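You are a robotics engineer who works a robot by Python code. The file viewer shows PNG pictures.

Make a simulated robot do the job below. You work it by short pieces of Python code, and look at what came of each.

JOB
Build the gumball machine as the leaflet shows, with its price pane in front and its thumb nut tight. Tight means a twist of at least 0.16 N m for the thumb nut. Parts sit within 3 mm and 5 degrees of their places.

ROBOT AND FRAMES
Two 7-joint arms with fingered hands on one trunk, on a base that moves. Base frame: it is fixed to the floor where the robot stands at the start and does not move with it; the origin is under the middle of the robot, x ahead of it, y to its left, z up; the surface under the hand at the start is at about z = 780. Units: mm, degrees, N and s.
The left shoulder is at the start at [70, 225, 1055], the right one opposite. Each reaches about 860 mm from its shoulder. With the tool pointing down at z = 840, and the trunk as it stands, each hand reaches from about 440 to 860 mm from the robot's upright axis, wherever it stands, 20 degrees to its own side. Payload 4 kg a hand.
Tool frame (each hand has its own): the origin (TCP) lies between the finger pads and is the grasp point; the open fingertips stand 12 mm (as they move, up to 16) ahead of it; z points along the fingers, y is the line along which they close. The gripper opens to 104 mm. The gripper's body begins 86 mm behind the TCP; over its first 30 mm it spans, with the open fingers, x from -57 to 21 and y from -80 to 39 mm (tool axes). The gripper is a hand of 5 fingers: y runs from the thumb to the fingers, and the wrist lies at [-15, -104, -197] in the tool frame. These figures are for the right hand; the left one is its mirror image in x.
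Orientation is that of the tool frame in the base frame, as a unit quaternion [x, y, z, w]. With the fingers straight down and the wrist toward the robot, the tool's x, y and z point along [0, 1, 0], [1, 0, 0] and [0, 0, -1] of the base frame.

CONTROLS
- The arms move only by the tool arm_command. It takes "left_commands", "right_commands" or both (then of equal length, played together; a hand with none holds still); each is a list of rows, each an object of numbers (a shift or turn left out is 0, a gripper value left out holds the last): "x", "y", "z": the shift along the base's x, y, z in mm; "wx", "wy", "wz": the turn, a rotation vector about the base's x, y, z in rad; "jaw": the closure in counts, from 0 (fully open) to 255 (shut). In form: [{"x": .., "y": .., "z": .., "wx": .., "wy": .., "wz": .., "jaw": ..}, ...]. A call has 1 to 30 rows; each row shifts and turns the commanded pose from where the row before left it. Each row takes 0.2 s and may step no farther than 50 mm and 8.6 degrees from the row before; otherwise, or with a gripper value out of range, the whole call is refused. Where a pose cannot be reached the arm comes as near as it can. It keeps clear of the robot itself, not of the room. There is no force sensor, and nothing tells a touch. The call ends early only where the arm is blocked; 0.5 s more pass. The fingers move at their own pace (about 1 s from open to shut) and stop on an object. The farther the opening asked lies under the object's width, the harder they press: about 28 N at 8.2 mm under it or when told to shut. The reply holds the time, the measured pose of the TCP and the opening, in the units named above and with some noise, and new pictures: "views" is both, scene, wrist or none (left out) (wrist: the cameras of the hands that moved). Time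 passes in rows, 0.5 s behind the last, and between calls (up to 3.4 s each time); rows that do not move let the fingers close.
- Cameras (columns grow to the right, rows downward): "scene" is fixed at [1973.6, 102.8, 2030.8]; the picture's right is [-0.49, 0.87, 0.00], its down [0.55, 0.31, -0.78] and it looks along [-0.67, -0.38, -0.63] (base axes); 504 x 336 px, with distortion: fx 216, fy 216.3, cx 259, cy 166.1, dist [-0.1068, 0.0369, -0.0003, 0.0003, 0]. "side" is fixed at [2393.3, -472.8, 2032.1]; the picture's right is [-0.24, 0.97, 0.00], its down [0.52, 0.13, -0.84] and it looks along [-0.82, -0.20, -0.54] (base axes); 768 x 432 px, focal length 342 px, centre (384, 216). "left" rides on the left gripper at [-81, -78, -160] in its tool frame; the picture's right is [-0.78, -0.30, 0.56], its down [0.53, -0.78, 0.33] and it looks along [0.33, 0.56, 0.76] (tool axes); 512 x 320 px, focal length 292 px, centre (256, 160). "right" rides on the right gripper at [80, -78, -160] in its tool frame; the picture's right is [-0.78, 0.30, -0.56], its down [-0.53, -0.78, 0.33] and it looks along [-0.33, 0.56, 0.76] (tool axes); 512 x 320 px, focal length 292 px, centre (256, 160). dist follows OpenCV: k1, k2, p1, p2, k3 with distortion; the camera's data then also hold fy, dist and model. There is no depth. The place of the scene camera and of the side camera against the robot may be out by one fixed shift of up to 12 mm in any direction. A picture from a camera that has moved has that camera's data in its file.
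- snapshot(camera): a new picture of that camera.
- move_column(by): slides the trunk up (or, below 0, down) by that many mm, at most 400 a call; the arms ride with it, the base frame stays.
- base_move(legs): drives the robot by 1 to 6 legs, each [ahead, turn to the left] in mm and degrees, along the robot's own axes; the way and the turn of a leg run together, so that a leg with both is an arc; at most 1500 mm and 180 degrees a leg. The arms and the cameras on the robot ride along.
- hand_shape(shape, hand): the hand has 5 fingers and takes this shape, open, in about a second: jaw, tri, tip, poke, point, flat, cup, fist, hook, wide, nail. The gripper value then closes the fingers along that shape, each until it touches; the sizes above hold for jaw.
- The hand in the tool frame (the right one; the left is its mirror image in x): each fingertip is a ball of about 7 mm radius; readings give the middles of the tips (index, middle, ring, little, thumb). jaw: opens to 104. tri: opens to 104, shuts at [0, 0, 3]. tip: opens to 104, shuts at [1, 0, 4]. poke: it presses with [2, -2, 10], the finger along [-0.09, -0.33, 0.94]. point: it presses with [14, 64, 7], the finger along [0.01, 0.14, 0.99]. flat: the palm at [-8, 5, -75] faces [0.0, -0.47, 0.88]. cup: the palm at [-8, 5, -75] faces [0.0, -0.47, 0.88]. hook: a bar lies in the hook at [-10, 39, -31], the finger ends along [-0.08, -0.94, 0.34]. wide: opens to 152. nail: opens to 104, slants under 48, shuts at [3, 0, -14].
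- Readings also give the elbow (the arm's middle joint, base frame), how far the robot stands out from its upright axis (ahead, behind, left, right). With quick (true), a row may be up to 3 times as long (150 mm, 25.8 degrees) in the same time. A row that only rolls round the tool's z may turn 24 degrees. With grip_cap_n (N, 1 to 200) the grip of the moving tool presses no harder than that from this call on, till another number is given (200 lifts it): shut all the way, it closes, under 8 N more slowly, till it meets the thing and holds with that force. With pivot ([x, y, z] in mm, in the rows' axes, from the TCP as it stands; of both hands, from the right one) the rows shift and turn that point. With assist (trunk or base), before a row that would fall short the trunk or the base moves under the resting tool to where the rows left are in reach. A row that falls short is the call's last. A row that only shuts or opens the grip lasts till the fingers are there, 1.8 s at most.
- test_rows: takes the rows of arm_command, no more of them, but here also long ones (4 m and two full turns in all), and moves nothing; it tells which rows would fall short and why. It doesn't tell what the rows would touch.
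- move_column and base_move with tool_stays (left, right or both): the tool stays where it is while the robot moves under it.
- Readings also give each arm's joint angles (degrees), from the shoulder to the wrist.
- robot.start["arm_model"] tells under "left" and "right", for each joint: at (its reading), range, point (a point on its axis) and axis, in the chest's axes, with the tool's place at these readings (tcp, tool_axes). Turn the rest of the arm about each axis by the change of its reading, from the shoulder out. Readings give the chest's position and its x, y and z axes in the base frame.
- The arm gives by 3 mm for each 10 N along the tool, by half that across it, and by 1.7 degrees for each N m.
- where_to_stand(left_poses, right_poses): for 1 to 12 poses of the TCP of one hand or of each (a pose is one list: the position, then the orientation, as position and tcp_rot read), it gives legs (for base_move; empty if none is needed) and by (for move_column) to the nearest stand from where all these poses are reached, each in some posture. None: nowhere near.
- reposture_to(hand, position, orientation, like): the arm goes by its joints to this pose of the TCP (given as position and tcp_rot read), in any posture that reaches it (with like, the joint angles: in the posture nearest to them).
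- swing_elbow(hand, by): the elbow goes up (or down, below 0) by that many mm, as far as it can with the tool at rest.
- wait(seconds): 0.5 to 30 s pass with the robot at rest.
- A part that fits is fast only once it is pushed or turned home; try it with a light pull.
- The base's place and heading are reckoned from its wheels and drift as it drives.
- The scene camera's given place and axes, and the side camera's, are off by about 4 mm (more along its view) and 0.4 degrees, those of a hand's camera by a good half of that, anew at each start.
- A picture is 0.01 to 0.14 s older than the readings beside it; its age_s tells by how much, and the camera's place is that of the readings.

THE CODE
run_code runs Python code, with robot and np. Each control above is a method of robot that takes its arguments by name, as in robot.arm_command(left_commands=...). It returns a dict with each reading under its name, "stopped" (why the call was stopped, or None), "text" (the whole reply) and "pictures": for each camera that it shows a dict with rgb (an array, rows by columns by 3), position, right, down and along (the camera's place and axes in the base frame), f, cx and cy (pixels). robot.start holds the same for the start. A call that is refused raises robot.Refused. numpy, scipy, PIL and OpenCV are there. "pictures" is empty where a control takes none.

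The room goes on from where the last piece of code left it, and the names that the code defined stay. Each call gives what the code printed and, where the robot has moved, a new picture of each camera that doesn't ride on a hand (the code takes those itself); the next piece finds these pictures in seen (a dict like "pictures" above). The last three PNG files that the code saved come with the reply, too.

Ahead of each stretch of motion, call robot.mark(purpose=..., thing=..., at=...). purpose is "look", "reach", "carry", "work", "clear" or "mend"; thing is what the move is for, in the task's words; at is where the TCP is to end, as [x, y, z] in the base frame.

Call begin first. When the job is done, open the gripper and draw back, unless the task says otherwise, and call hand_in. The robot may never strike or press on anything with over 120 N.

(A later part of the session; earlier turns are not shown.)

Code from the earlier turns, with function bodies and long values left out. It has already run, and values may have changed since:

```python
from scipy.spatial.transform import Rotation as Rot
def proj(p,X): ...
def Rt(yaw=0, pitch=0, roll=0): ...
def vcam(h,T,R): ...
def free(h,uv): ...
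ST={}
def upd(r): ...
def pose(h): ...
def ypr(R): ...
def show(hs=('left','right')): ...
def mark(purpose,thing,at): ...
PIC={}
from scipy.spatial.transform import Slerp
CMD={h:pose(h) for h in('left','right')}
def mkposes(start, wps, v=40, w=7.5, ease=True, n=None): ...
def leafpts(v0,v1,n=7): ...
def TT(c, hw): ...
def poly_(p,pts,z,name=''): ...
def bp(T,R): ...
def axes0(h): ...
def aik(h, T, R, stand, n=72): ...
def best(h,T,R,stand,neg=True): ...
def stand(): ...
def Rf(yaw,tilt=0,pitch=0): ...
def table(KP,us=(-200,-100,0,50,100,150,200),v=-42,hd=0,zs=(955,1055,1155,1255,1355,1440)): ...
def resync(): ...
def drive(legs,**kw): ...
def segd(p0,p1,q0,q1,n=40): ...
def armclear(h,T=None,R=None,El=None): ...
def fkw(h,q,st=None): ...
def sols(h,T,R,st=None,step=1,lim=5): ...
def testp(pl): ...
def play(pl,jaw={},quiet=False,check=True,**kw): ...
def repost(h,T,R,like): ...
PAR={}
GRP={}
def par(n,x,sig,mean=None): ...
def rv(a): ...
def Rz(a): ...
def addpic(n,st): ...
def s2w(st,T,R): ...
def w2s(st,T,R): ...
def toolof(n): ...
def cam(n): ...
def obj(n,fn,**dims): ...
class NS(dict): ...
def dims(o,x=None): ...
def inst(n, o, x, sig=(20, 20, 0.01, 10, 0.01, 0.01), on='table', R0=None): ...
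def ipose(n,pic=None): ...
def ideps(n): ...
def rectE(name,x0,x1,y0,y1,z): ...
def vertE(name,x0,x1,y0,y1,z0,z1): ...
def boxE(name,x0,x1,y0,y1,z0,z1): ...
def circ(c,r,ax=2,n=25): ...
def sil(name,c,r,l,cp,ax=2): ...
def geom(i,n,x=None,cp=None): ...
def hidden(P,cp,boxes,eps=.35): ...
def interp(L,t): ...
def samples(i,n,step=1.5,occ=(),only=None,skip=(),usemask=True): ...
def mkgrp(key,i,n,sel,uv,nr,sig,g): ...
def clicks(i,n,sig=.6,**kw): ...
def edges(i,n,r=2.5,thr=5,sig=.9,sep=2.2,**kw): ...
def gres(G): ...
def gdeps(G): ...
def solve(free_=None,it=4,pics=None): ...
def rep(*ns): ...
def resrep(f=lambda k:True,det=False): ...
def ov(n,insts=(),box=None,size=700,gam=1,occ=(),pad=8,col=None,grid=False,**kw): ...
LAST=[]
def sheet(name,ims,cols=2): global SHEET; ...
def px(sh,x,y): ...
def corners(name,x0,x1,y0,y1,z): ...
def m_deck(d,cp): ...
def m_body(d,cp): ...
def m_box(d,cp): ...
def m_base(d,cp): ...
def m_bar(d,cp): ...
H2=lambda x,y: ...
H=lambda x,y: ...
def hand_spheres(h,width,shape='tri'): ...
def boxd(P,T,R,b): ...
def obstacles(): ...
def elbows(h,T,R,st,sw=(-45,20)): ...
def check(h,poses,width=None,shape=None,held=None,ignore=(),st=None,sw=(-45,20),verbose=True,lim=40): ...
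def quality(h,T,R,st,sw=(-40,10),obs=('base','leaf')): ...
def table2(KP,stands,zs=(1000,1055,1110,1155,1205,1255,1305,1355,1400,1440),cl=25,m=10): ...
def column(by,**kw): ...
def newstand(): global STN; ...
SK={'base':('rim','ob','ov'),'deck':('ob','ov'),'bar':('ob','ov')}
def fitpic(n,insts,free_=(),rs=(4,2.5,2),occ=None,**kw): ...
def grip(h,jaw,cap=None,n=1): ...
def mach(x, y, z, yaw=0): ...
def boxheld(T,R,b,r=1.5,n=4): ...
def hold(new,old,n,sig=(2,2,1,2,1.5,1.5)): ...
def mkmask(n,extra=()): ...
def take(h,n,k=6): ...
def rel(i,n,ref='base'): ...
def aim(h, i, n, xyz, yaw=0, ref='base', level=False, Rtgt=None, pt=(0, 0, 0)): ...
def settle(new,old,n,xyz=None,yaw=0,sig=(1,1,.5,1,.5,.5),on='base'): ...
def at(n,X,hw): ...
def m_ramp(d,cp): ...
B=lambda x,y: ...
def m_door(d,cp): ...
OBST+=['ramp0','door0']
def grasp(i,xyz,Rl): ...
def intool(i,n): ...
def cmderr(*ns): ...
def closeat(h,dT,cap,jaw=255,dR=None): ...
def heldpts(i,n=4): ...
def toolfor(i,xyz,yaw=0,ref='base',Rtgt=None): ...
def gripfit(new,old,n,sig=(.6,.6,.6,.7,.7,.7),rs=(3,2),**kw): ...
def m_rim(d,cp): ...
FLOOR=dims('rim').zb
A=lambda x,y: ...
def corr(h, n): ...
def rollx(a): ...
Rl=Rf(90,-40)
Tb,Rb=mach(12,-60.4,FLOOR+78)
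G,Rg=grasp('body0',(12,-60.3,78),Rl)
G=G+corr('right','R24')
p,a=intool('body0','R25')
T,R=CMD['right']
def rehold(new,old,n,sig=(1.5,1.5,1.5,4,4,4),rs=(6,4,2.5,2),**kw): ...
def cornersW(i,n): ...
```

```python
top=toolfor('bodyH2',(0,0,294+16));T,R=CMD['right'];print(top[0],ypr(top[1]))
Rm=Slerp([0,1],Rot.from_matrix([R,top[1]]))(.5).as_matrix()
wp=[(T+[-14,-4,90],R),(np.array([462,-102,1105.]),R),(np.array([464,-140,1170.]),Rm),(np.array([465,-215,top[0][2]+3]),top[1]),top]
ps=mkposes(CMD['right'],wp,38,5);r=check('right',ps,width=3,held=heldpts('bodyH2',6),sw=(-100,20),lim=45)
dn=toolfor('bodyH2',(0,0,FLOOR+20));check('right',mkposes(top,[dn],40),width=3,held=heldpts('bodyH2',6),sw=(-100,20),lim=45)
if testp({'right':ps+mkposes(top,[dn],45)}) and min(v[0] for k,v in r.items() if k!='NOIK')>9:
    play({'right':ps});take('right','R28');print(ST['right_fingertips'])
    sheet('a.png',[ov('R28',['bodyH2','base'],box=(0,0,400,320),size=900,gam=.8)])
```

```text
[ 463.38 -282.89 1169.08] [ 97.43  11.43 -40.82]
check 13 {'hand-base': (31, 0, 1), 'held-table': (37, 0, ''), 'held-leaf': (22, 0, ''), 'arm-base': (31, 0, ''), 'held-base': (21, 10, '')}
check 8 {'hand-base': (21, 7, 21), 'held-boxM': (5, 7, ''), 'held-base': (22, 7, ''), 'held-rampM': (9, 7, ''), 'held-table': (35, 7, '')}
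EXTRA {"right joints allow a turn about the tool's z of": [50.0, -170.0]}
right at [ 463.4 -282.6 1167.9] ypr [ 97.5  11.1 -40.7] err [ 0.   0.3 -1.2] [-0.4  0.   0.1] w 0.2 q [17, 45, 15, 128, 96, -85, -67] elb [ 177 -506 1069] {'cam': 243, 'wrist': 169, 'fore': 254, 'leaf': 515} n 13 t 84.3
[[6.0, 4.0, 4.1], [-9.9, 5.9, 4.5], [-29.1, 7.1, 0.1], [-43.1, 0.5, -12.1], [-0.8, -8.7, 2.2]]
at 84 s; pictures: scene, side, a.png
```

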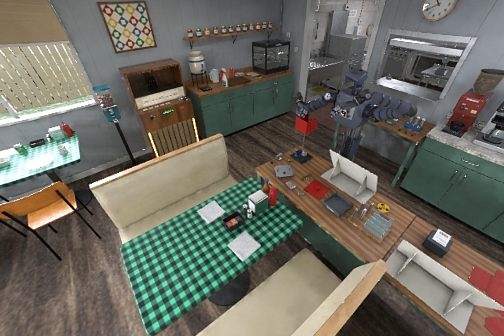

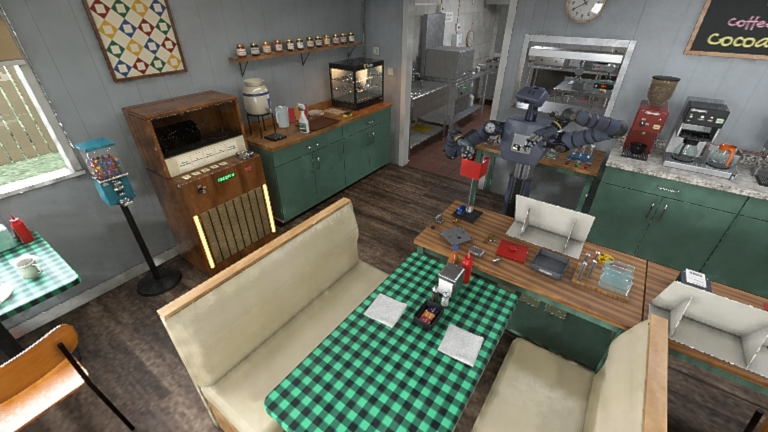

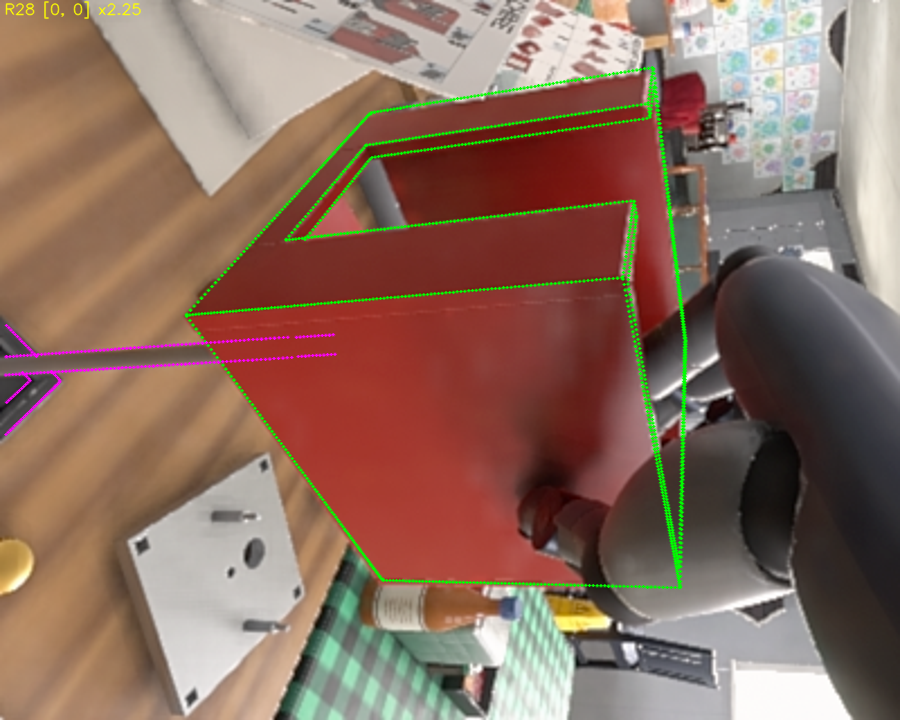

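```python
for r_ in(3,2): edges('bodyH2','R28',r=r_);edges('deck0','R28',r=r_,skip=('ob','ov'));edges('base','R28',r=r_,occ=['bodyH2'],skip=SK['base']);solve(['p_bodyH2','pic_R28'],it=2)
print(rel('bodyH2','R28'))
dn=aim('right','bodyH2','R28',(0,0,FLOOR+42),level=True)
play({'right':mkposes(CMD['right'],[dn],42)});take('right','R29')
for r_ in(4,2.5,2): edges('base','R29',r=r_,occ=['bodyH2','boxM','rampM'],skip=SK['base']+('otF',));edges('rim','R29',r=r_,only=('bF','~t'),occ=['bodyH2','boxM','rampM']);solve(['pic_R29'],it=2)
rehold('bodyH3','bodyH2','R29',rs=(3,2));rep('pic_R29')
sheet('a.png',[ov('R29',['bodyH3','base','rim'],box=(0,0,400,320),size=1000,gam=.7,occ=['bodyH3'])])
```

```text
(array([ -0.4 ,  -0.85, 307.93]), array([-0.14, -0.08, -0.46]))
EXTRA {"right joints allow a turn about the tool's z of": [80.0, -210.0]}
right at [ 460.8 -280.8  918.8] ypr [ 97.5  11.8 -40.9] err [-3.3  1.8  0.7] [-0.1 -0.1 -0. ] w 0.2 q [-10, 28, 11, 112, 84, -72, -109] elb [  61 -425  991] {'cam': 201, 'wrist': 92, 'fore': 176, 'leaf': 451} n 7 t 86.4
('bodyH3', 'R29', 'e') 736 med|r| 0.30 ; 
TCP in part (array([ 10.6 , -59.77,  79.46]), array([ 99.49,  11.83, -40.57])) rel (array([-0.91,  1.27, 57.29]), array([-0.34, -0.32,  0.09]))
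pic_R29 [ 0.28  0.25 -1.18  0.02 -0.05  0.03] +- [0.14 0.16 0.25 0.06 0.05 0.05]
at 86 s; pictures: scene, side, a.png
```

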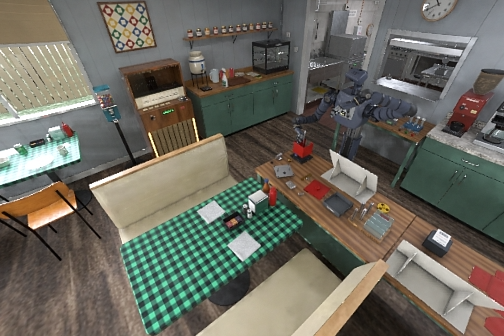

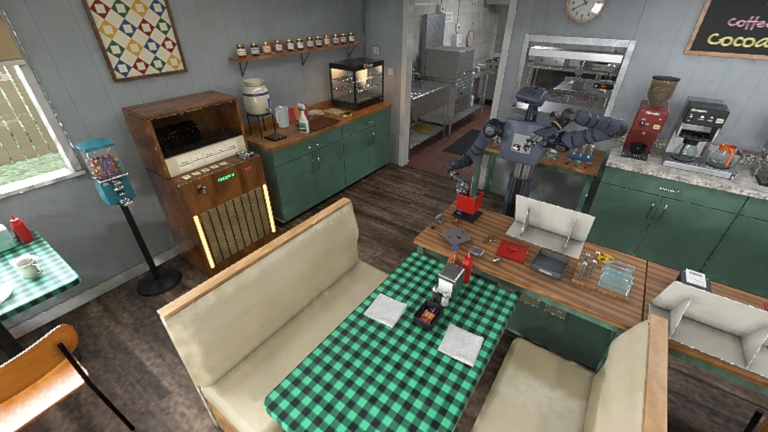

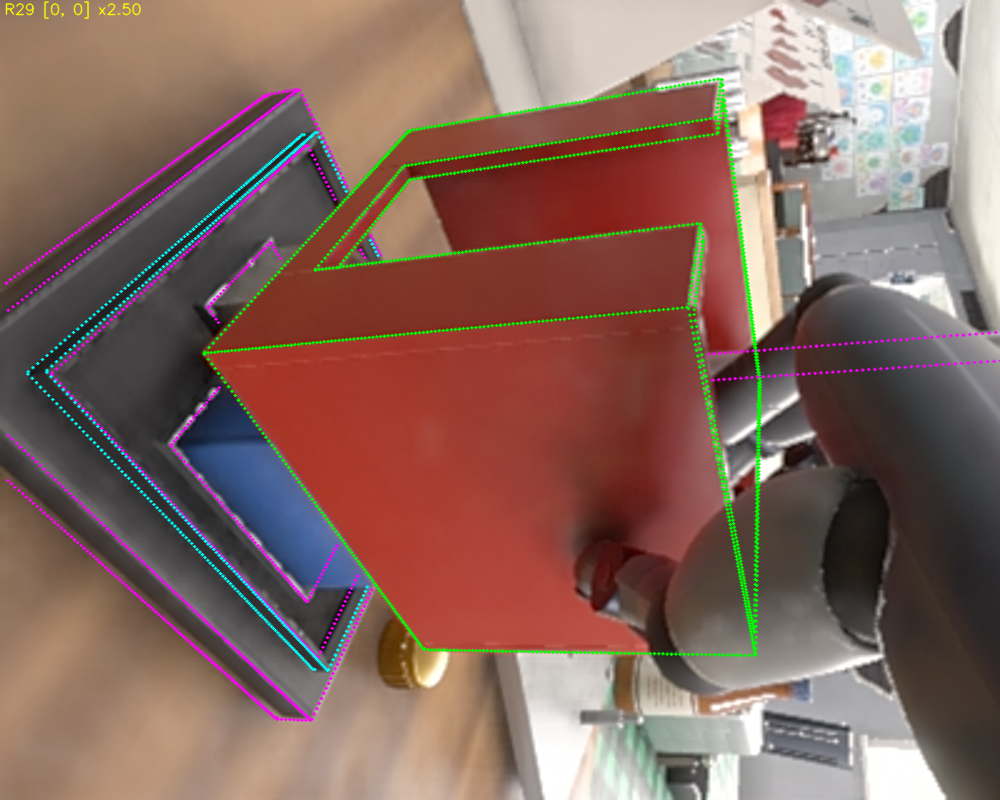

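```python
a1=aim('right','bodyH3','R29',(0.3,-.2,FLOOR+12),level=True);a2=aim('right','bodyH3','R29',(0.3,-.2,FLOOR-.5),level=True)
T,R=CMD['right'];play({'right':[(a1[0]+[0,0,20],a1[1]),(a1[0]+[0,0,7],a1[1]),(a1[0]-[0,0,2],a1[1]),(a2[0]+[0,0,4],a2[1]),a2]});take('right','R30')
for r_ in(3,2): edges('base','R30',r=r_,occ=['bodyH3'],only=('otR','otL'));edges('rim','R30',r=r_,only=('bF','~t'),occ=['bodyH3']);solve(['pic_R30'],it=2)
rehold('bodyH4','bodyH3','R30',rs=(4,3,2),skip=('ob',));rep('pic_R30')
sheet('a.png',[ov('R30',['bodyH4','rim'],box=(0,0,400,320),size=1000,gam=.7,occ=['bodyH4'])])
```

```text
EXTRA {"right joints allow a turn about the tool's z of": [80.0, -220.0]}
right at [ 465.3 -283.   879.5] ypr [ 97.9  11.9 -40.4] err [-0.7  1.   3.6] [-0.   0.1  0.1] w 0.2 q [-10, 26, 9, 106, 84, -71, -115] elb [  57 -419  986] {'cam': 201, 'wrist': 93, 'fore': 176, 'leaf': 449} n 5 t 87.8
('bodyH4', 'R30', 'e') 575 med|r| 0.33 ; 
TCP in part (array([ 10.95, -59.42,  79.25]), array([ 99.04,  11.57, -40.26])) rel (array([ 1.11,  0.28, 19.51]), array([ 0.51, -0.18,  0.29]))
pic_R30 [-0.12  1.42 -1.04 -0.09 -0.04  0.01] +- [0.26 0.3  0.44 0.08 0.07 0.06]
at 88 s; pictures: scene, side, a.png
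```

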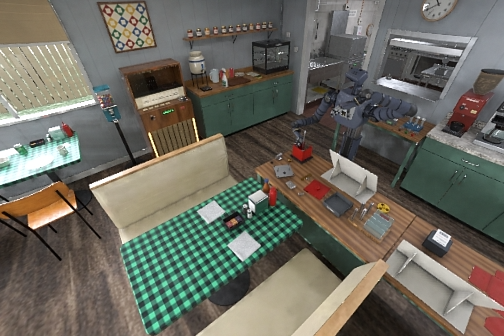

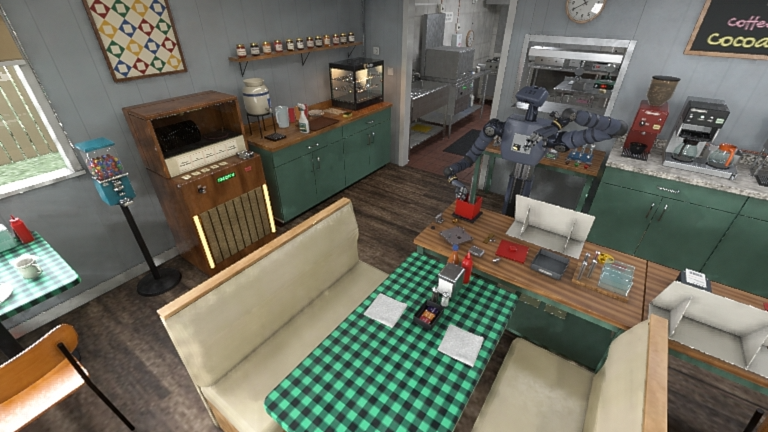

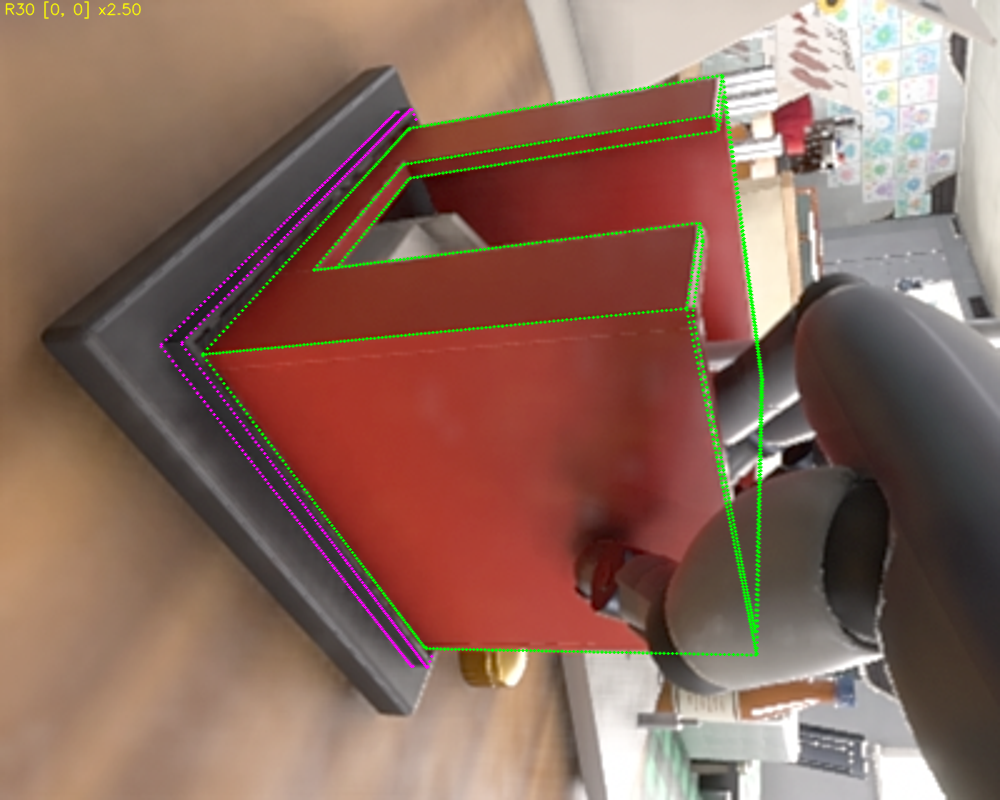

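```python
a2=aim('right','bodyH4','R30',(0,0,FLOOR-.5));T,R=CMD['right'];print(a2[0]-T)
play({'right':[(a2[0]+[0,0,2.5],a2[1]),a2]});take('right','R31')
for r_ in(3,2): edges('base','R31',r=r_,occ=['bodyH4'],only=('otR','otL'));edges('rim','R31',r=r_,only=('bF','~t'),occ=['bodyH4']);solve(['pic_R31'],it=2)
rehold('bodyH5','bodyH4','R31',rs=(4,3,2),skip=('ob',));rep('pic_R31');cmderr('R29','R30','R31')
sheet('a.png',[ov('R31',['bodyH5','rim'],box=(40,80,180,220),size=600,gam=.7,occ=['bodyH5']),ov('R31',[],box=(40,80,180,220),size=600,gam=.7)])
```

```text
[-1.67 -0.34 -4.51]
EXTRA {"right joints allow a turn about the tool's z of": [80.0, -220.0]}
right at [ 463.6 -282.8  874.2] ypr [ 97.2  11.9 -40.5] err [-0.8  1.5  2.8] [ 0.  -0.  -0.2] w 0.2 q [-10, 26, 9, 106, 84, -70, -116] elb [  56 -414  986] {'cam': 201, 'wrist': 93, 'fore': 177, 'leaf': 447} n 2 t 88.7
('bodyH5', 'R31', 'e') 580 med|r| 0.33 ; 
TCP in part (array([ 10.71, -59.58,  79.32]), array([ 98.52,  11.37, -39.87])) rel (array([ 1.73,  0.69, 14.85]), array([ 0.17, -0.52,  0.61]))
pic_R31 [ 0.25  1.62 -1.07 -0.01 -0.   -0.01] +- [0.23 0.27 0.37 0.08 0.08 0.06]
R29 seen-cmd [-2.31  1.52 -1.48] [-0.01 -0.09  0.02] reads [-3.3  1.8  0.7] [-1.9  0.7 -1.3]
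R30 seen-cmd [-0.87  2.    2.56] [-0.02 -0.02  0.14] reads [-0.7  1.   3.6] [-0.8  0.2  3.6]
R31 seen-cmd [0.37 2.1  2.2 ] [ 0.05  0.   -0.12] reads [-0.8  1.5  2.8] [ 1.  -0.6  3.7]
at 89 s; pictures: scene, side, a.png
```

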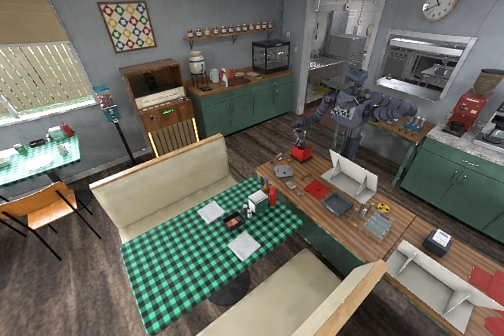

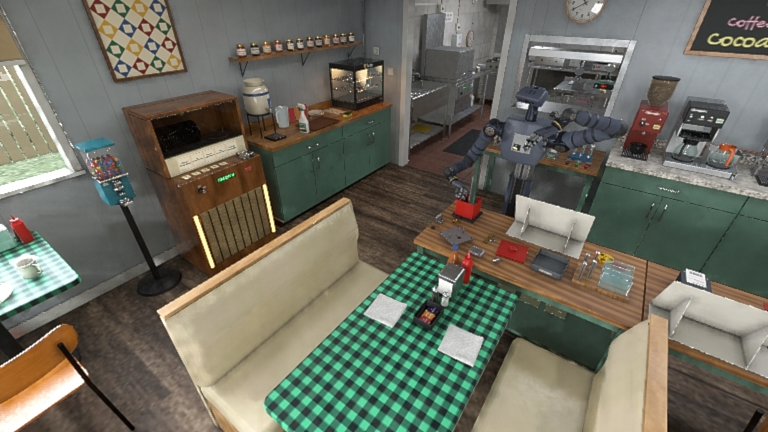

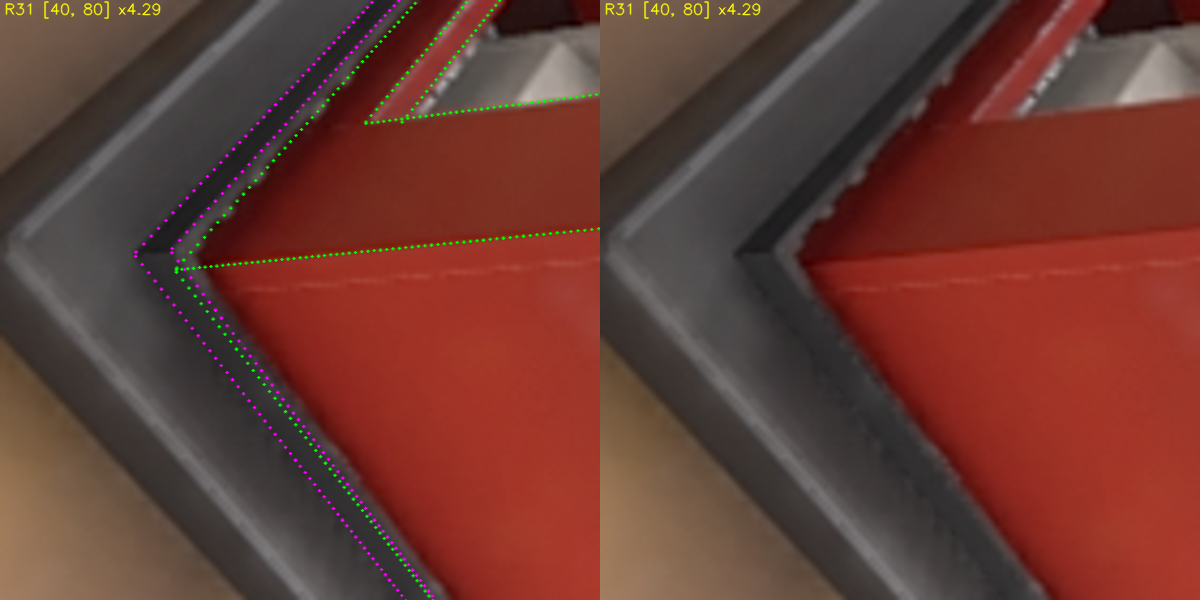

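```python
mark('clear','body',CMD['right'][0]+[0,0,60]);grip('right',192)
inst('bodyM','body',[0,0,FLOOR,0,0,0],[.7,.7,.7,.5,.3,.3],on='base');OBST.append('bodyM')
T,R=CMD['right'];play({'right':mkposes(CMD['right'],[(T+[-3,-3,62],R)],35)});take('right','R32')
for r_ in(3,2): edges('base','R32',r=r_,occ=['bodyM'],only=('otR','otL','rod'));edges('rim','R32',r=r_,only=('bF','~t'),occ=['bodyM']);edges('bodyM','R32',r=r_,skip=('ob',));solve(['pic_R32','p_bodyM'],it=2)
rep('pic_R32','p_bodyM');resrep(lambda k:k[1]=='R32')
def rng(h,T,R,st=None):
    e=elbows(h,np.array(T,float),R,st or stand(),(-130,60))
    if e is None or not len(e[2]): return 'none'
    i=e[5].argmax();return 'sw %d..%d best %d at %d q=%s'%(e[4].min(),e[4].max(),e[5][i],e[4][i],e[3][i].round().astype(int).tolist())
for nm,Rl in(('180/-40',Rf(180,-40)),('180/-30',Rf(180,-30)),('0/0',Rf(0)),('0/-25',Rf(0,-25))):
    print(nm);G,Rg=grasp('door0',(0,0,33),Rl);print('  pick',rng('right',G,Rg));check('right',[(G,Rg)],width=30,shape='tri')
    for z in(109+33+5,109-35):
        G,Rg=grasp('bodyM',(-60.3,0,z),Rl);print('  place',rng('right',G,Rg));check('right',[(G,Rg)],width=12,shape='tri')
sheet('a.png',[ov('R32',['bodyM','rim'],box=(0,0,400,320),size=800,gam=.7,occ=['bodyM'])])
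```

```text
right w 24.6 [[5.8, 20.2, 4.3], [-10.5, 19.7, 4.2], [-27.0, 20.2, -0.3], [-42.9, 22.5, -12.0], [0.1, -20.9, 3.6]] t 90.2 None {}
EXTRA {"right joints allow a turn about the tool's z of": [80.0, -210.0]}
right at [ 461.7 -287.6  933.7] ypr [ 97.2  12.  -40.5] err [ 0.4 -0.2  0.3] [ 0.1  0.  -0.1] w 24.1 q [-10, 29, 12, 114, 84, -74, -106] elb [  61 -429  993] {'cam': 207, 'wrist': 98, 'fore': 182, 'leaf': 458} n 3 t 91.2
pic_R32 [-0.8   0.19 -0.86 -0.    0.    0.03] +- [0.18 0.2  0.35 0.06 0.06 0.06]
p_bodyM [ 0.85  0.04 14.86  0.02  0.09 -0.09] +- [0.17 0.25 0.36 0.08 0.11 0.08]
('base', 'R32', 'e') 255 med|r| 0.31 ; ('rim', 'R32', 'e') 237 med|r| 1.01 ; ('bodyM', 'R32', 'e') 648 med|r| 0.48 ; 
180/-40
  pick sw -126..46 best 54 at -36 q=[23, 37, -26, 68, 89, -46, -118]
check 1 {'hand-table': (17, 0, 16), 'hand-door0': (5, 0, 16)}
  place sw -39..20 best 18 at -17 q=[41, 51, -55, 98, 113, -96, -152]
check 1 {'hand-base': (23, 0, 13), 'hand-bodyM': (34, 0, 16)}
  place sw -38..6 best 12 at -23 q=[31, 44, -48, 90, 102, -98, -159]
check 1 {'hand-base': (23, 0, 13), 'hand-rampM': (28, 0, 11), 'hand-boxM': (40, 0, 11), 'hand-bodyM': (7, 0, 13)}
180/-30
  pick sw -126..53 best 60 at -21 q=[36, 42, -46, 63, 99, -47, -110]
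check 1 {'hand-table': (18, 0, 16), 'hand-door0': (6, 0, 16)}
  place sw -34..32 best 26 at -4 q=[60, 53, -79, 101, 116, -89, -146]
check 1 {'hand-base': (10, 0, 3), 'hand-bodyM': (33, 0, 16)}
  place sw -41..33 best 21 at -11 q=[45, 48, -69, 93, 105, -91, -151]
check 1 {'hand-base': (10, 0, 3), 'hand-rampM': (28, 0, 11), 'hand-boxM': (39, 0, 11), 'hand-bodyM': (16, 0, 12)}
0/0
  pick sw -129..50 best 33 at 20 q=[72, 19, -113, 48, 66, -82, 135]
check 1 {'hand-table': (22, 0, 16), 'hand-door0': (8, 0, 19), 'arm-base': (20, 0, '')}
  place sw -110..32 best 2 at -95 q=[-12, -3, -8, 142, -9, -93, 4]
check 1 {'hand-base': (10, 0, 18), 'hand-bodyM': (34, 0, 19)}
  place sw -111..31 best 11 at -96 q=[-20, -2, -7, 132, -8, -76, 5]
check 1 {'hand-base': (10, 0, 18), 'hand-rampM': (25, 0, 19), 'hand-boxM': (33, 0, 19), 'hand-bodyM': (-5, 0, 24)}
0/-25
  pick none
check 1 {'NOIK': [0], 'hand-table': (18, 0, 16), 'hand-door0': (8, 0, 16)}
  place sw -113..44 best 8 at -105 q=[-13, -9, -24, 135, -44, -91, -4]
check 1 {'hand-base': (10, 0, 21), 'hand-bodyM': (33, 0, 16)}
  place sw -124..33 best 18 at -79 q=[-7, 15, -37, 126, -33, -94, 25]
check 1 {'hand-base': (10, 0, 21), 'hand-rampM': (22, 0, 16), 'hand-boxM': (36, 0, 19), 'hand-bodyM': (12, 0, 25)}
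at 91 s; pictures: scene, side, a.png
```

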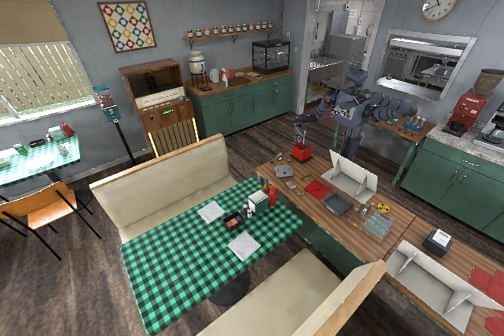

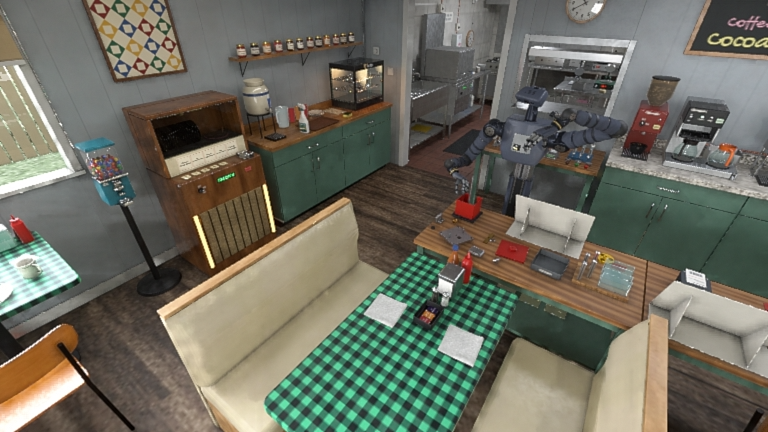

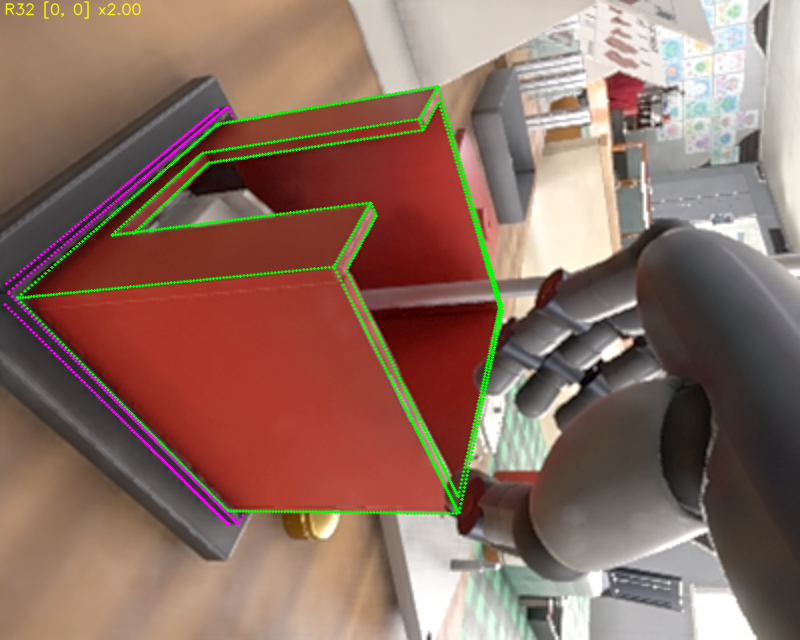

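```python
def findobs(h,X,tgt,N=6000,minel=20,maxel=70,az=None,clear=35,st=None,avoid=(),box=((250,650),(-200,250),(880,1250)),yaws=(-150,30),top=6,sw=(-70,20)):
    out=[];st=st or stand();rg=np.random.default_rng(1);O=obstacles();S=hand_spheres(h,104,'jaw');bs=[b for k in O for b in O[k] if k not in('rampM','boxM')]
    for i in range(N*12):
        y,p,r=rg.uniform(*yaws),rg.uniform(-20,60),rg.uniform(-40,40);T=np.array([rg.uniform(*b) for b in box]);R=Rt(y,p,r);c=vcam(h,T,R)
        dv=tgt-c['position'];D=np.linalg.norm(dv);el=np.degrees(np.arcsin(-dv[2]/D));a=np.degrees(np.arctan2(dv[1],dv[0]))
        if D>340 or not minel<el<maxel or (az and not az[0]<a<az[1]) or (dv@c['along'])<50: continue
        if (free(h,proj(c,X))<6).any(): continue
        Pp=S[:,:3]@R.T+T
        if min((boxd(Pp,*b)-S[:,3]).min() for b in bs)<clear: continue
        if len(avoid) and (np.linalg.norm(Pp[:,None]-avoid[None,:,:3],axis=2)-S[:,3][:,None]-avoid[None,:,3]).min()<clear+15: continue
        e=elbows(h,T,R,st,sw)
        if e is None or len(e[2])<3 or e[5].max()<14: continue
        out.append((dv@c['along']**1*.5+D*.5,y,p,r,*T,el,a,e[5].max()))
    out.sort()
    for o in out[:top]: print(np.round(o).astype(int).tolist())
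    return out
Tb,Rb=ipose('bodyM');X=np.array([Tb+Rb@[x,y,z] for x in(-95,-50) for y in(-62,62) for z in(85,160)])
Gp,Rgp=grasp('bodyM',(-60.3,0,145),Rf(180,-38));S=hand_spheres('right',12,'tri');av=np.c_[S[:,:3]@Rgp.T+Gp,S[:,3]]
oo=findobs('left',X,Tb+Rb@[-60,0,110],avoid=av,az=(-100,-30))
```

```text
[246, -33, 41, -19, 406, -117, 924, 24, -50, 27]
[254, -13, 16, -35, 378, -98, 904, 34, -53, 20]
[264, -53, 15, -3, 446, -113, 985, 51, -63, 23]
[277, -45, 7, -5, 449, -99, 999, 58, -67, 23]
[279, -61, 29, -10, 426, -112, 959, 36, -68, 27]
[279, -73, 15, -11, 507, -128, 985, 49, -99, 49]
at 91 s; pictures: none, as the robot has not moved
```

```python
OB=(np.array([450,-95,1000.]),Rt(-60,15,-5));print(rng('left',*OB));show(['left'])
for via in ([],[((440,130,1200),Rt(-45,12))],[((400,230,1120),Rt(-35,12)),((420,40,1110),Rt(-50,14))],[((400,180,1160),Rt(-40,12)),((420,0,1110),Rt(-55,14))]):
    ps=mkposes(CMD['left'],via+[OB],48,8.3);check('left',ps,shape='jaw',sw=(-70,60));print(testp({'left':ps}),testp({'left':ps+mkposes(OB,[((450,-95,1100),None),((700,-40,1000),Rt(-60))],48)}))
```

```text
sw -107..49 best 24 at -77 q=[17, 4, -29, 120, 37, -83, -14]
left [ 513.48  105.21 1354.1 ] ypr [-44.71  10.14  -0.22] w 103.5 q [-35.7, 126.5, 67.4, 106.0, 120.7, -56.5, 7.0] elb [ 223.02  435.45 1448.7 ]
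t 91.2 chest [  21.34  -43.47 1281.  ] head -0.2 stopped None
check 10 {}
TEST: left hand would fall short: row 8, 9, 10 (row 8: joint 1, 2 at its end (1 is at the shoulder); short by 7.0 mm and 0.0 degrees; another posture of the arm reaches the last pose; with assist the robot looks for a place from which the rows are in reach)
left fingertips at the last pose, as now bent (base frame): [[385.0, -314.0, 1012.0], [402.0, -314.0, 1010.0], [419.0, -312.0, 1013.0], [434.0, -302.0, 1029.0], [375.0, -202.0, 983.0]]
TEST: left hand would fall short: row 8, 9, 10, 16, 17, 18, 19, 20 (row 8: joint 1, 2 at its end (1 is at the shoulder); short by 7.0 mm and 0.0 degrees; another posture of the arm reaches the last pose; with assist the robot looks for a place from which the rows are in reach)
left fingertips at the last pose, as now bent (base frame): [[638.0, -358.0, 997.0], [655.0, -357.0, 996.0], [672.0, -356.0, 999.0], [686.0, -351.0, 1018.0], [627.0, -242.0, 998.0]]
False False
check 12 {}
TEST: left hand would fall short: row 11, 12 (row 11: joint 1, 2 at its end (1 is at the shoulder); short by 44.0 mm and 2.0 degrees; another posture of the arm reaches the last pose; with assist the robot looks for a place from which the rows are in reach)
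left fingertips at the last pose, as now bent (base frame): [[385.0, -315.0, 1012.0], [402.0, -314.0, 1010.0], [419.0, -312.0, 1012.0], [434.0, -302.0, 1029.0], [375.0, -202.0, 982.0]]
TEST: left hand would fall short: row 11, 12, 19, 20, 21, 22 (row 11: joint 1, 2 at its end (1 is at the shoulder); short by 44.0 mm and 2.0 degrees; another posture of the arm reaches the last pose; with assist the robot looks for a place from which the rows are in reach)
left fingertips at the last pose, as now bent (base frame): [[638.0, -359.0, 996.0], [655.0, -357.0, 995.0], [672.0, -356.0, 999.0], [686.0, -351.0, 1018.0], [627.0, -242.0, 997.0]]
False False
check 15 {'NOIK': [6, 7, 8, 9]}
TEST: left hand would fall short: row 9, 10, 15 (row 9: joint 4 at its end (1 is at the shoulder); short by 36.0 mm and 2.0 degrees; another posture of the arm reaches the last pose; with assist the robot looks for a place from which the rows are in reach)
left fingertips at the last pose, as now bent (base frame): [[385.0, -314.0, 1012.0], [402.0, -313.0, 1010.0], [419.0, -311.0, 1012.0], [434.0, -302.0, 1029.0], [375.0, -201.0, 982.0]]
TEST: left hand would fall short: row 9, 10, 15, 22, 23, 24, 25 (row 9: joint 4 at its end (1 is at the shoulder); short by 36.0 mm and 2.0 degrees; another posture of the arm reaches the last pose; with assist the robot looks for a place from which the rows are in reach)
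left fingertips at the last pose, as now bent (base frame): [[638.0, -358.0, 996.0], [655.0, -357.0, 995.0], [672.0, -356.0, 999.0], [686.0, -350.0, 1018.0], [628.0, -242.0, 997.0]]
False False
check 14 {'NOIK': [5, 6, 7, 8]}
TEST: left hand would fall short: row 7, 8 (row 7: joint 4 at its end (1 is at the shoulder); short by 43.0 mm and 4.0 degrees; another posture of the arm reaches the last pose; with assist the robot looks for a place from which the rows are in reach)
left fingertips at the last pose, as now bent (base frame): [[385.0, -314.0, 1012.0], [402.0, -314.0, 1010.0], [419.0, -311.0, 1012.0], [434.0, -302.0, 1029.0], [375.0, -201.0, 982.0]]
TEST: left hand would fall short: row 7, 8, 21, 22, 23, 24 (row 7: joint 4 at its end (1 is at the shoulder); short by 43.0 mm and 4.0 degrees; another posture of the arm reaches the last pose; with assist the robot looks for a place from which the rows are in reach)
left fingertips at the last pose, as now bent (base frame): [[638.0, -358.0, 996.0], [655.0, -357.0, 995.0], [672.0, -356.0, 999.0], [686.0, -351.0, 1018.0], [627.0, -242.0, 997.0]]
False False
at 91 s; pictures: scene, side
```

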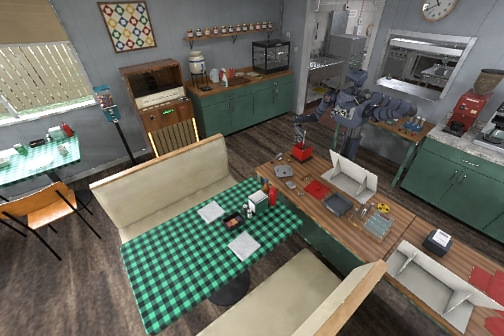

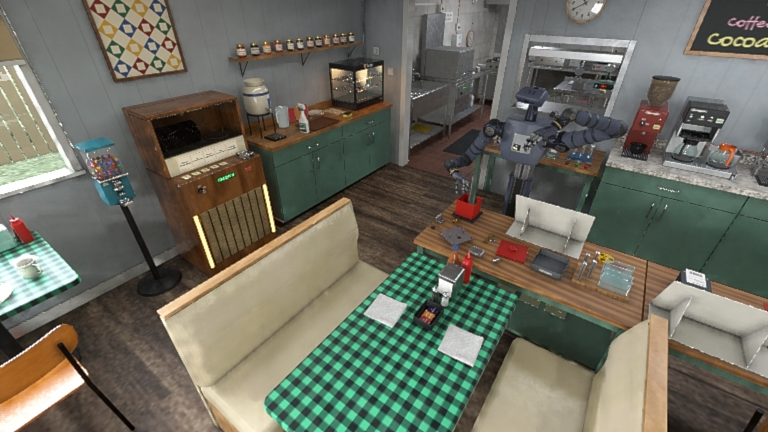

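```python
q0=np.array(ST['left_joint angles']);T0=pose('left')[0]
for T,R in[((440,40,1200),Rt(-50,12)),((470,60,1170),Rt(-50,20)),((480,0,1160),Rt(-55,15))]:
    T=np.array(T,float);e=elbows('left',T,R,stand(),(-100,60));print(T)
    for q,a,m in zip(e[3],e[4],e[5]):
        Ps=np.array([fkw('left',q0+(q-q0)*k)[0] for k in np.linspace(0,1,11)]);dv=max(segd(p,p,T0,T,2) for p in Ps)
        if m>6: print('  ',q.round().astype(int),int(a),int(m),'dev',int(dv),'minz',int(Ps[:,2].min()))
```

```text
[ 440.   40. 1200.]
   [  50   23  -17  135   64 -108   18] -60 7 dev 255 minz 1157
   [  52   29  -22  135   67 -101   21] -52 9 dev 244 minz 1167
   [ 55  35 -27 135  70 -95  24] -45 9 dev 233 minz 1176
   [ 60  41 -33 135  73 -88  26] -37 9 dev 224 minz 1185
   [ 65  47 -40 135  75 -81  28] -30 9 dev 215 minz 1193
   [ 72  51 -49 135  77 -74  30] -22 9 dev 208 minz 1199
   [ 82  55 -60 135  79 -67  31] -15 9 dev 202 minz 1199
   [ 93  58 -72 135  81 -60  33] -7 9 dev 200 minz 1200
   [106  59 -87 135  82 -53  34] 0 9 dev 198 minz 1200
   [ 119   59 -101  135   84  -46   35] 7 9 dev 196 minz 1200
   [ 131   57 -115  135   86  -39   36] 14 9 dev 192 minz 1200
   [ 141   53 -126  135   88  -32   37] 22 9 dev 187 minz 1200
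   [ 149   49 -136  135   90  -25   37] 29 9 dev 185 minz 1200
[ 470.   60. 1170.]
   [  34   16   -4  134   57 -104   -1] -74 9 dev 268 minz 1123
   [ 35  22  -8 134  60 -98   3] -66 9 dev 257 minz 1131
   [ 36  29 -12 134  62 -92   7] -59 9 dev 247 minz 1139
   [ 38  36 -16 134  65 -86  10] -51 9 dev 237 minz 1146
   [ 41  42 -21 134  67 -79  13] -44 9 dev 228 minz 1154
   [ 45  48 -27 134  69 -72  16] -36 9 dev 220 minz 1161
   [ 51  54 -35 134  70 -66  18] -29 9 dev 214 minz 1166
   [ 58  59 -45 134  71 -59  21] -21 9 dev 210 minz 1169
   [ 69  63 -58 134  72 -52  23] -14 9 dev 208 minz 1169
   [ 83  66 -74 134  73 -46  26] -6 9 dev 209 minz 1170
   [100  67 -93 134  73 -39  29] 0 9 dev 212 minz 1170
   [ 116   65 -111  134   73  -32   33] 8 9 dev 216 minz 1170
   [ 130   62 -126  134   71  -25   37] 15 9 dev 217 minz 1170
   [ 140   58 -138  134   68  -19   44] 23 9 dev 215 minz 1170
[ 480.    0. 1160.]
   [  39    6  -13  127   48 -108   -3] -76 6 dev 317 minz 1087
   [  41   13  -17  127   53 -103    2] -69 12 dev 304 minz 1099
   [ 43  19 -22 127  56 -97   6] -61 16 dev 291 minz 1110
   [ 46  25 -26 127  59 -91   9] -54 16 dev 280 minz 1120
   [ 49  30 -32 127  62 -85  13] -46 16 dev 269 minz 1129
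   [ 54  36 -38 127  65 -79  16] -39 16 dev 258 minz 1139
   [ 59  41 -45 127  67 -73  19] -31 16 dev 249 minz 1149
   [ 66  45 -53 127  69 -66  22] -24 16 dev 240 minz 1158
   [ 74  48 -63 127  71 -60  24] -16 16 dev 233 minz 1160
   [ 83  51 -74 127  72 -53  27] -9 16 dev 226 minz 1160
   [ 94  52 -85 127  74 -47  29] -1 16 dev 222 minz 1160
   [104  52 -97 127  74 -40  32] 5 16 dev 220 minz 1160
   [ 114   50 -109  127   75  -34   35] 13 16 dev 216 minz 1160
   [ 123   48 -120  127   75  -27   39] 20 16 dev 212 minz 1160
   [ 131   44 -129  127   73  -20   44] 28 16 dev 207 minz 1160
   [ 138   39 -137  127   69  -14   51] 35 10 dev 209 minz 1160
   [ 138   39 -137  127 -111   14 -129] 35 10 dev 360 minz 1160
at 91 s; pictures: none, as the robot has not moved
```

```python
mark('look','front slot of the body',OB[0])
try: repost('left',(475,30,1175),Rt(-55,15),[60,47,-45,129,68,-69,19])
except robot.Refused as e: print('refused',e)
Rl=Rf(180,-38);G,Rg=grasp('door0',(0,-2,31),Rl);print(G,ypr(Rg))
T,R=CMD['right'];pr=mkposes(CMD['right'],[((490,-335,940),Rf(93,-39,5)),((575,-350,905),Rg)],45,8)
pl=mkposes(CMD['left'],[OB],45,8);check('right',pr,sw=(-80,20));check('right',pr[-1:],width=104,shape='jaw');check('left',pl,sw=(-80,20))
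play({'right':pr,'left':pl});take('left','L33');take('right','R33')
sheet('a.png',[ov('L33',['bodyM','base'],box=(256,0,512,320),size=800,gam=.7,occ=['bodyM']),ov('R33',['door0'],box=(0,0,400,320),size=1000,gam=.7)])
```

```text
left [ 474.46   29.59 1173.5 ] ypr [-54.9   15.14  -0.12] w 103.5 q [73.4, 53.7, -58.8, 129.0, 76.7, -60.3, 20.2] elb [ 295.34  435.55 1229.8 ]
t 95.4 chest [  22.12  -44.34 1282.2 ] head -0.2 stopped None
{'cam': 366, 'wrist': 315, 'fore': 401, 'leaf': 211}
[ 634.02 -345.88  810.95] [ 86.93  -0.   -38.  ]
check 5 {'hand-base': (38, 0, 21), 'hand-bodyM': (22, 0, 16)}
check 1 {'hand-bodyM': (35, 0, 18)}
check 6 {}
EXTRA {"left joints allow a turn about the tool's z of": [200.0, -80.0], "right joints allow a turn about the tool's z of": [80.0, -200.0]}
right at [ 574.6 -350.3  904.8] ypr [ 87.2  -0.1 -38. ] err [-0.4 -0.3 -0.2] [-0.1 -0.   0.2] w 24.1 q [9, 31, 3, 95, 68, -70, -102] elb [ 156 -438 1002] {'cam': 186, 'wrist': 134, 'fore': 176, 'leaf': 459} n 6 t 97.1
left at [ 448.8  -97.4 1000.1] ypr [-60.2  15.1  -5. ] err [-1.2 -2.4  0.1] [-0.1 -0.1 -0.2] w 103.5 q [55, 34, -75, 120, 47, -49, 26] elb [ 331  347 1124] {'cam': 211, 'wrist': 145, 'fore': 226, 'leaf': 90} n 6 t 97.1
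at 97 s; pictures: scene, side, a.png
```

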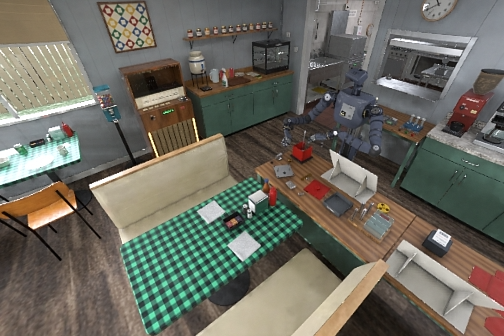

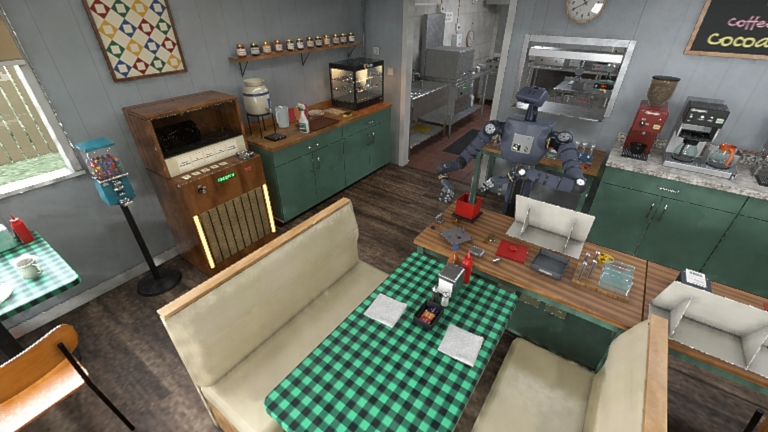

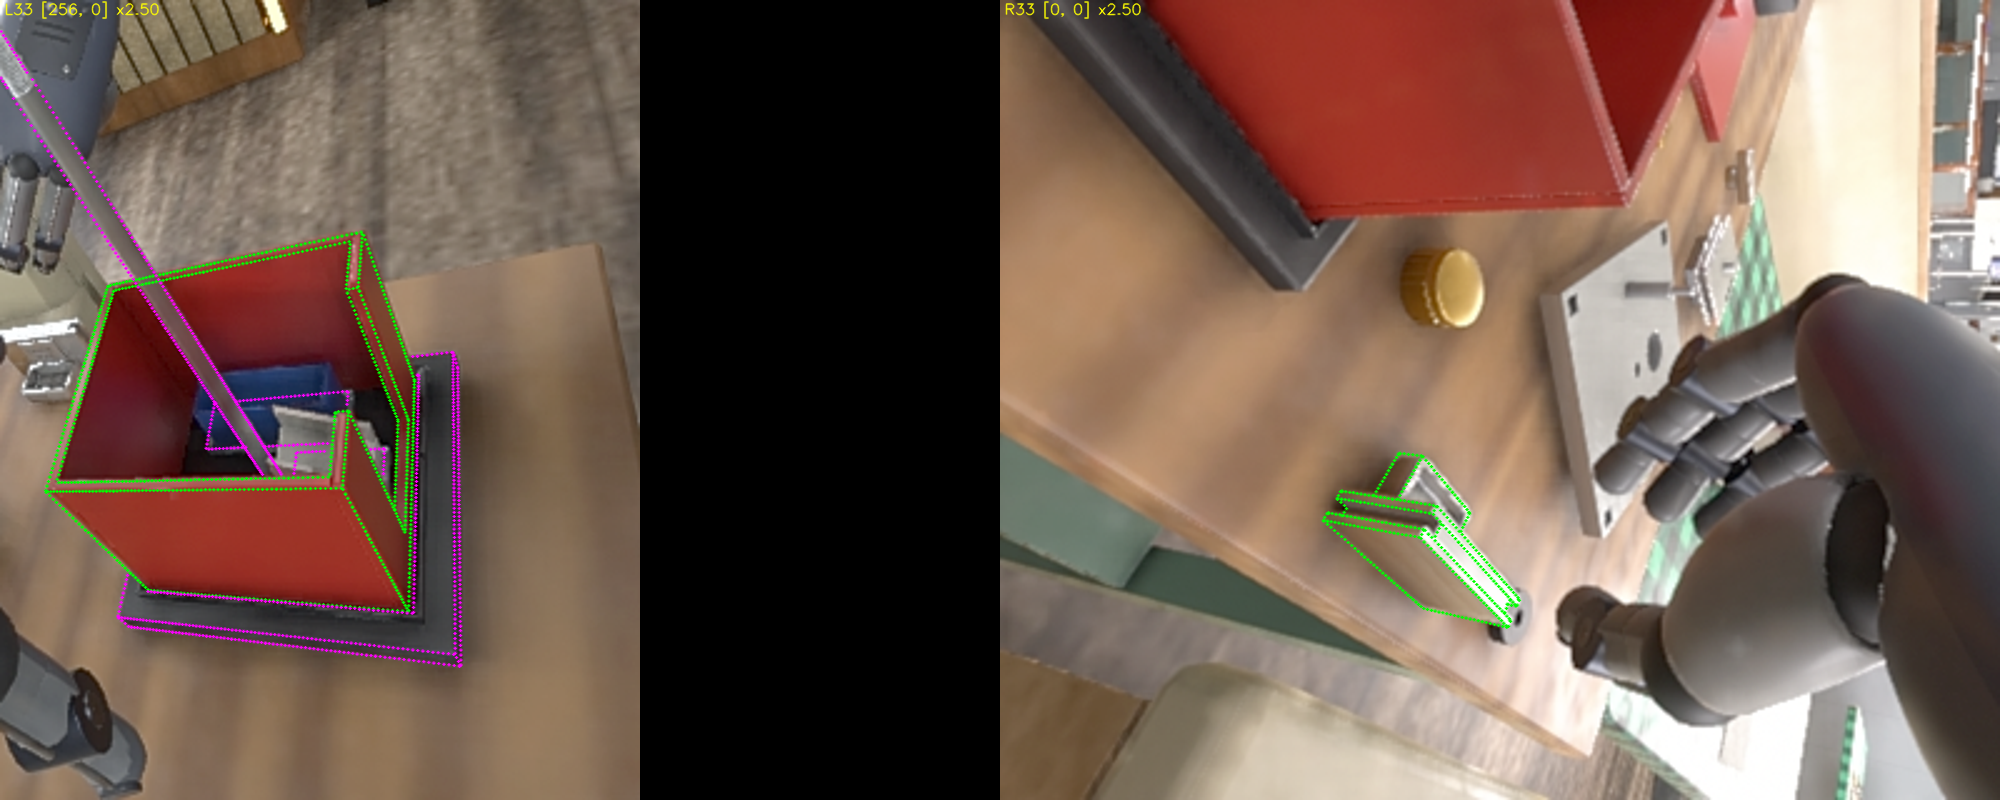

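```python
SK['body']=('ob',)
for r_ in(3,2):
    edges('bodyM','L33',r=r_,skip=('ob',));edges('base','L33',r=r_,occ=['bodyM','rampM','boxM'],only=('rod','thr','otR'));edges('rim','L33',r=r_,only=('bL',),occ=['bodyM'])
    edges('bodyM','R33',r=r_,skip=('ob',));edges('deck0','R33',r=r_,skip=('ob','ov'));edges('door0','R33',r=min(r_,2),sep=1.5,only=('ktB','kvB','fvF','ftF','~'))
    solve(['pic_L33','pic_R33','cam_left','p_door0'],it=2)
for k in[k for k in GRP if k[0]=='rim' and k[2]=='e']: GRP[k]['sig']=2.5
solve(it=2);rep('cam_left','cam_right','p_bodyM','p_door0','d_door','d_body','pic_L33','pic_R33')
mark('reach','chute door',G);upd(robot.hand_shape(shape='tri',hand='right'))
G,Rg=grasp('door0',(0,-2,31),Rl);G=G+corr('right','R33')
ps=mkposes(CMD['right'],[(G+[-14,0,45],Rg),(G,Rg)],30);check('right',ps,width=38,shape='tri',lim=25)
play({'right':ps},{'right':160});take('right','R34');fitpic('R34',['deck0','bodyM'],rs=(3,2));print(intool('door0','R34'),ST['right_fingertips'])
sheet('a.png',[ov('R34',['door0'],size=700,pad=25,gam=.8),ov('R34',[],box=LAST[-1][0],size=700,gam=.8)])
```

```text
cam_left [ 0.57 -4.76 -0.01 -0.15 -0.57  0.01 -0.02] +- [0.55 0.56 0.69 0.06 0.06 0.06 0.05]
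cam_right [ 1.22  0.25 -1.07  0.07  0.41 -0.15  0.01] +- [0.2  0.23 0.36 0.03 0.02 0.03 0.04]
p_bodyM [ 0.85 -0.53 15.67  0.04  0.   -0.16] +- [0.12 0.14 0.21 0.07 0.06 0.06]
p_door0 [ 636.18 -345.      0.    -93.13    0.      0.  ] +- [0.45 0.4  0.01 0.16 0.01 0.01]
d_door w=36.99(0.20) t=6.32(0.09) g=2.97(0.16) h=43.06(0.38) c=30.29(0.38) cx=33.67(0.24) cy=21.65(0.21) c0=0.00(0.50) ch=11.85(0.61)
d_body a=62.63(0.06) w=4.81(0.02) h=108.93(0.12) s=30.54(0.04) sb=10.95(0.08)
pic_L33 [ 0.45 -0.1   0.13  0.03 -0.04  0.03] +- [0.48 0.48 0.47 0.07 0.06 0.07]
pic_R33 [-0.62 -0.53  0.87 -0.06 -0.12 -0.02] +- [0.35 0.38 0.28 0.06 0.05 0.05]
check 5 {'hand-door0': (3, 4, 16), 'hand-table': (15, 4, 16)}
EXTRA {"right joints allow a turn about the tool's z of": [90.0, -210.0]}
right at [ 634.1 -344.   811.8] ypr [ 86.7  -0.  -37.8] err [-0.5  1.2  0.6] [-0.   0.2 -0.1] w 38.1 q [20, 24, -3, 68, 69, -62, -119] elb [ 212 -401 1003] {'cam': 173, 'wrist': 157, 'fore': 159, 'leaf': 436} n 5 t 99.8
('deck0', 'R34', 'e') 82 med|r| 0.08 ; 
pic_R34 [ 0.56 -0.21  0.54  0.01 -0.   -0.03] +- [0.48 0.54 0.32 0.08 0.08 0.08]
st_4 [-0.1   0.49  0.06] +- [0.01 0.01 0.01]
(array([-1.51, -0.79, 32.04]), array([179.9 ,   0.06, -37.84])) [[9.5, 26.5, 3.8], [-8.2, 24.9, 3.9], [-25.3, -7.3, -55.8], [-36.5, -7.8, -62.2], [0.2, -27.3, 3.1]]
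at 100 s; pictures: scene, side, a.png
```

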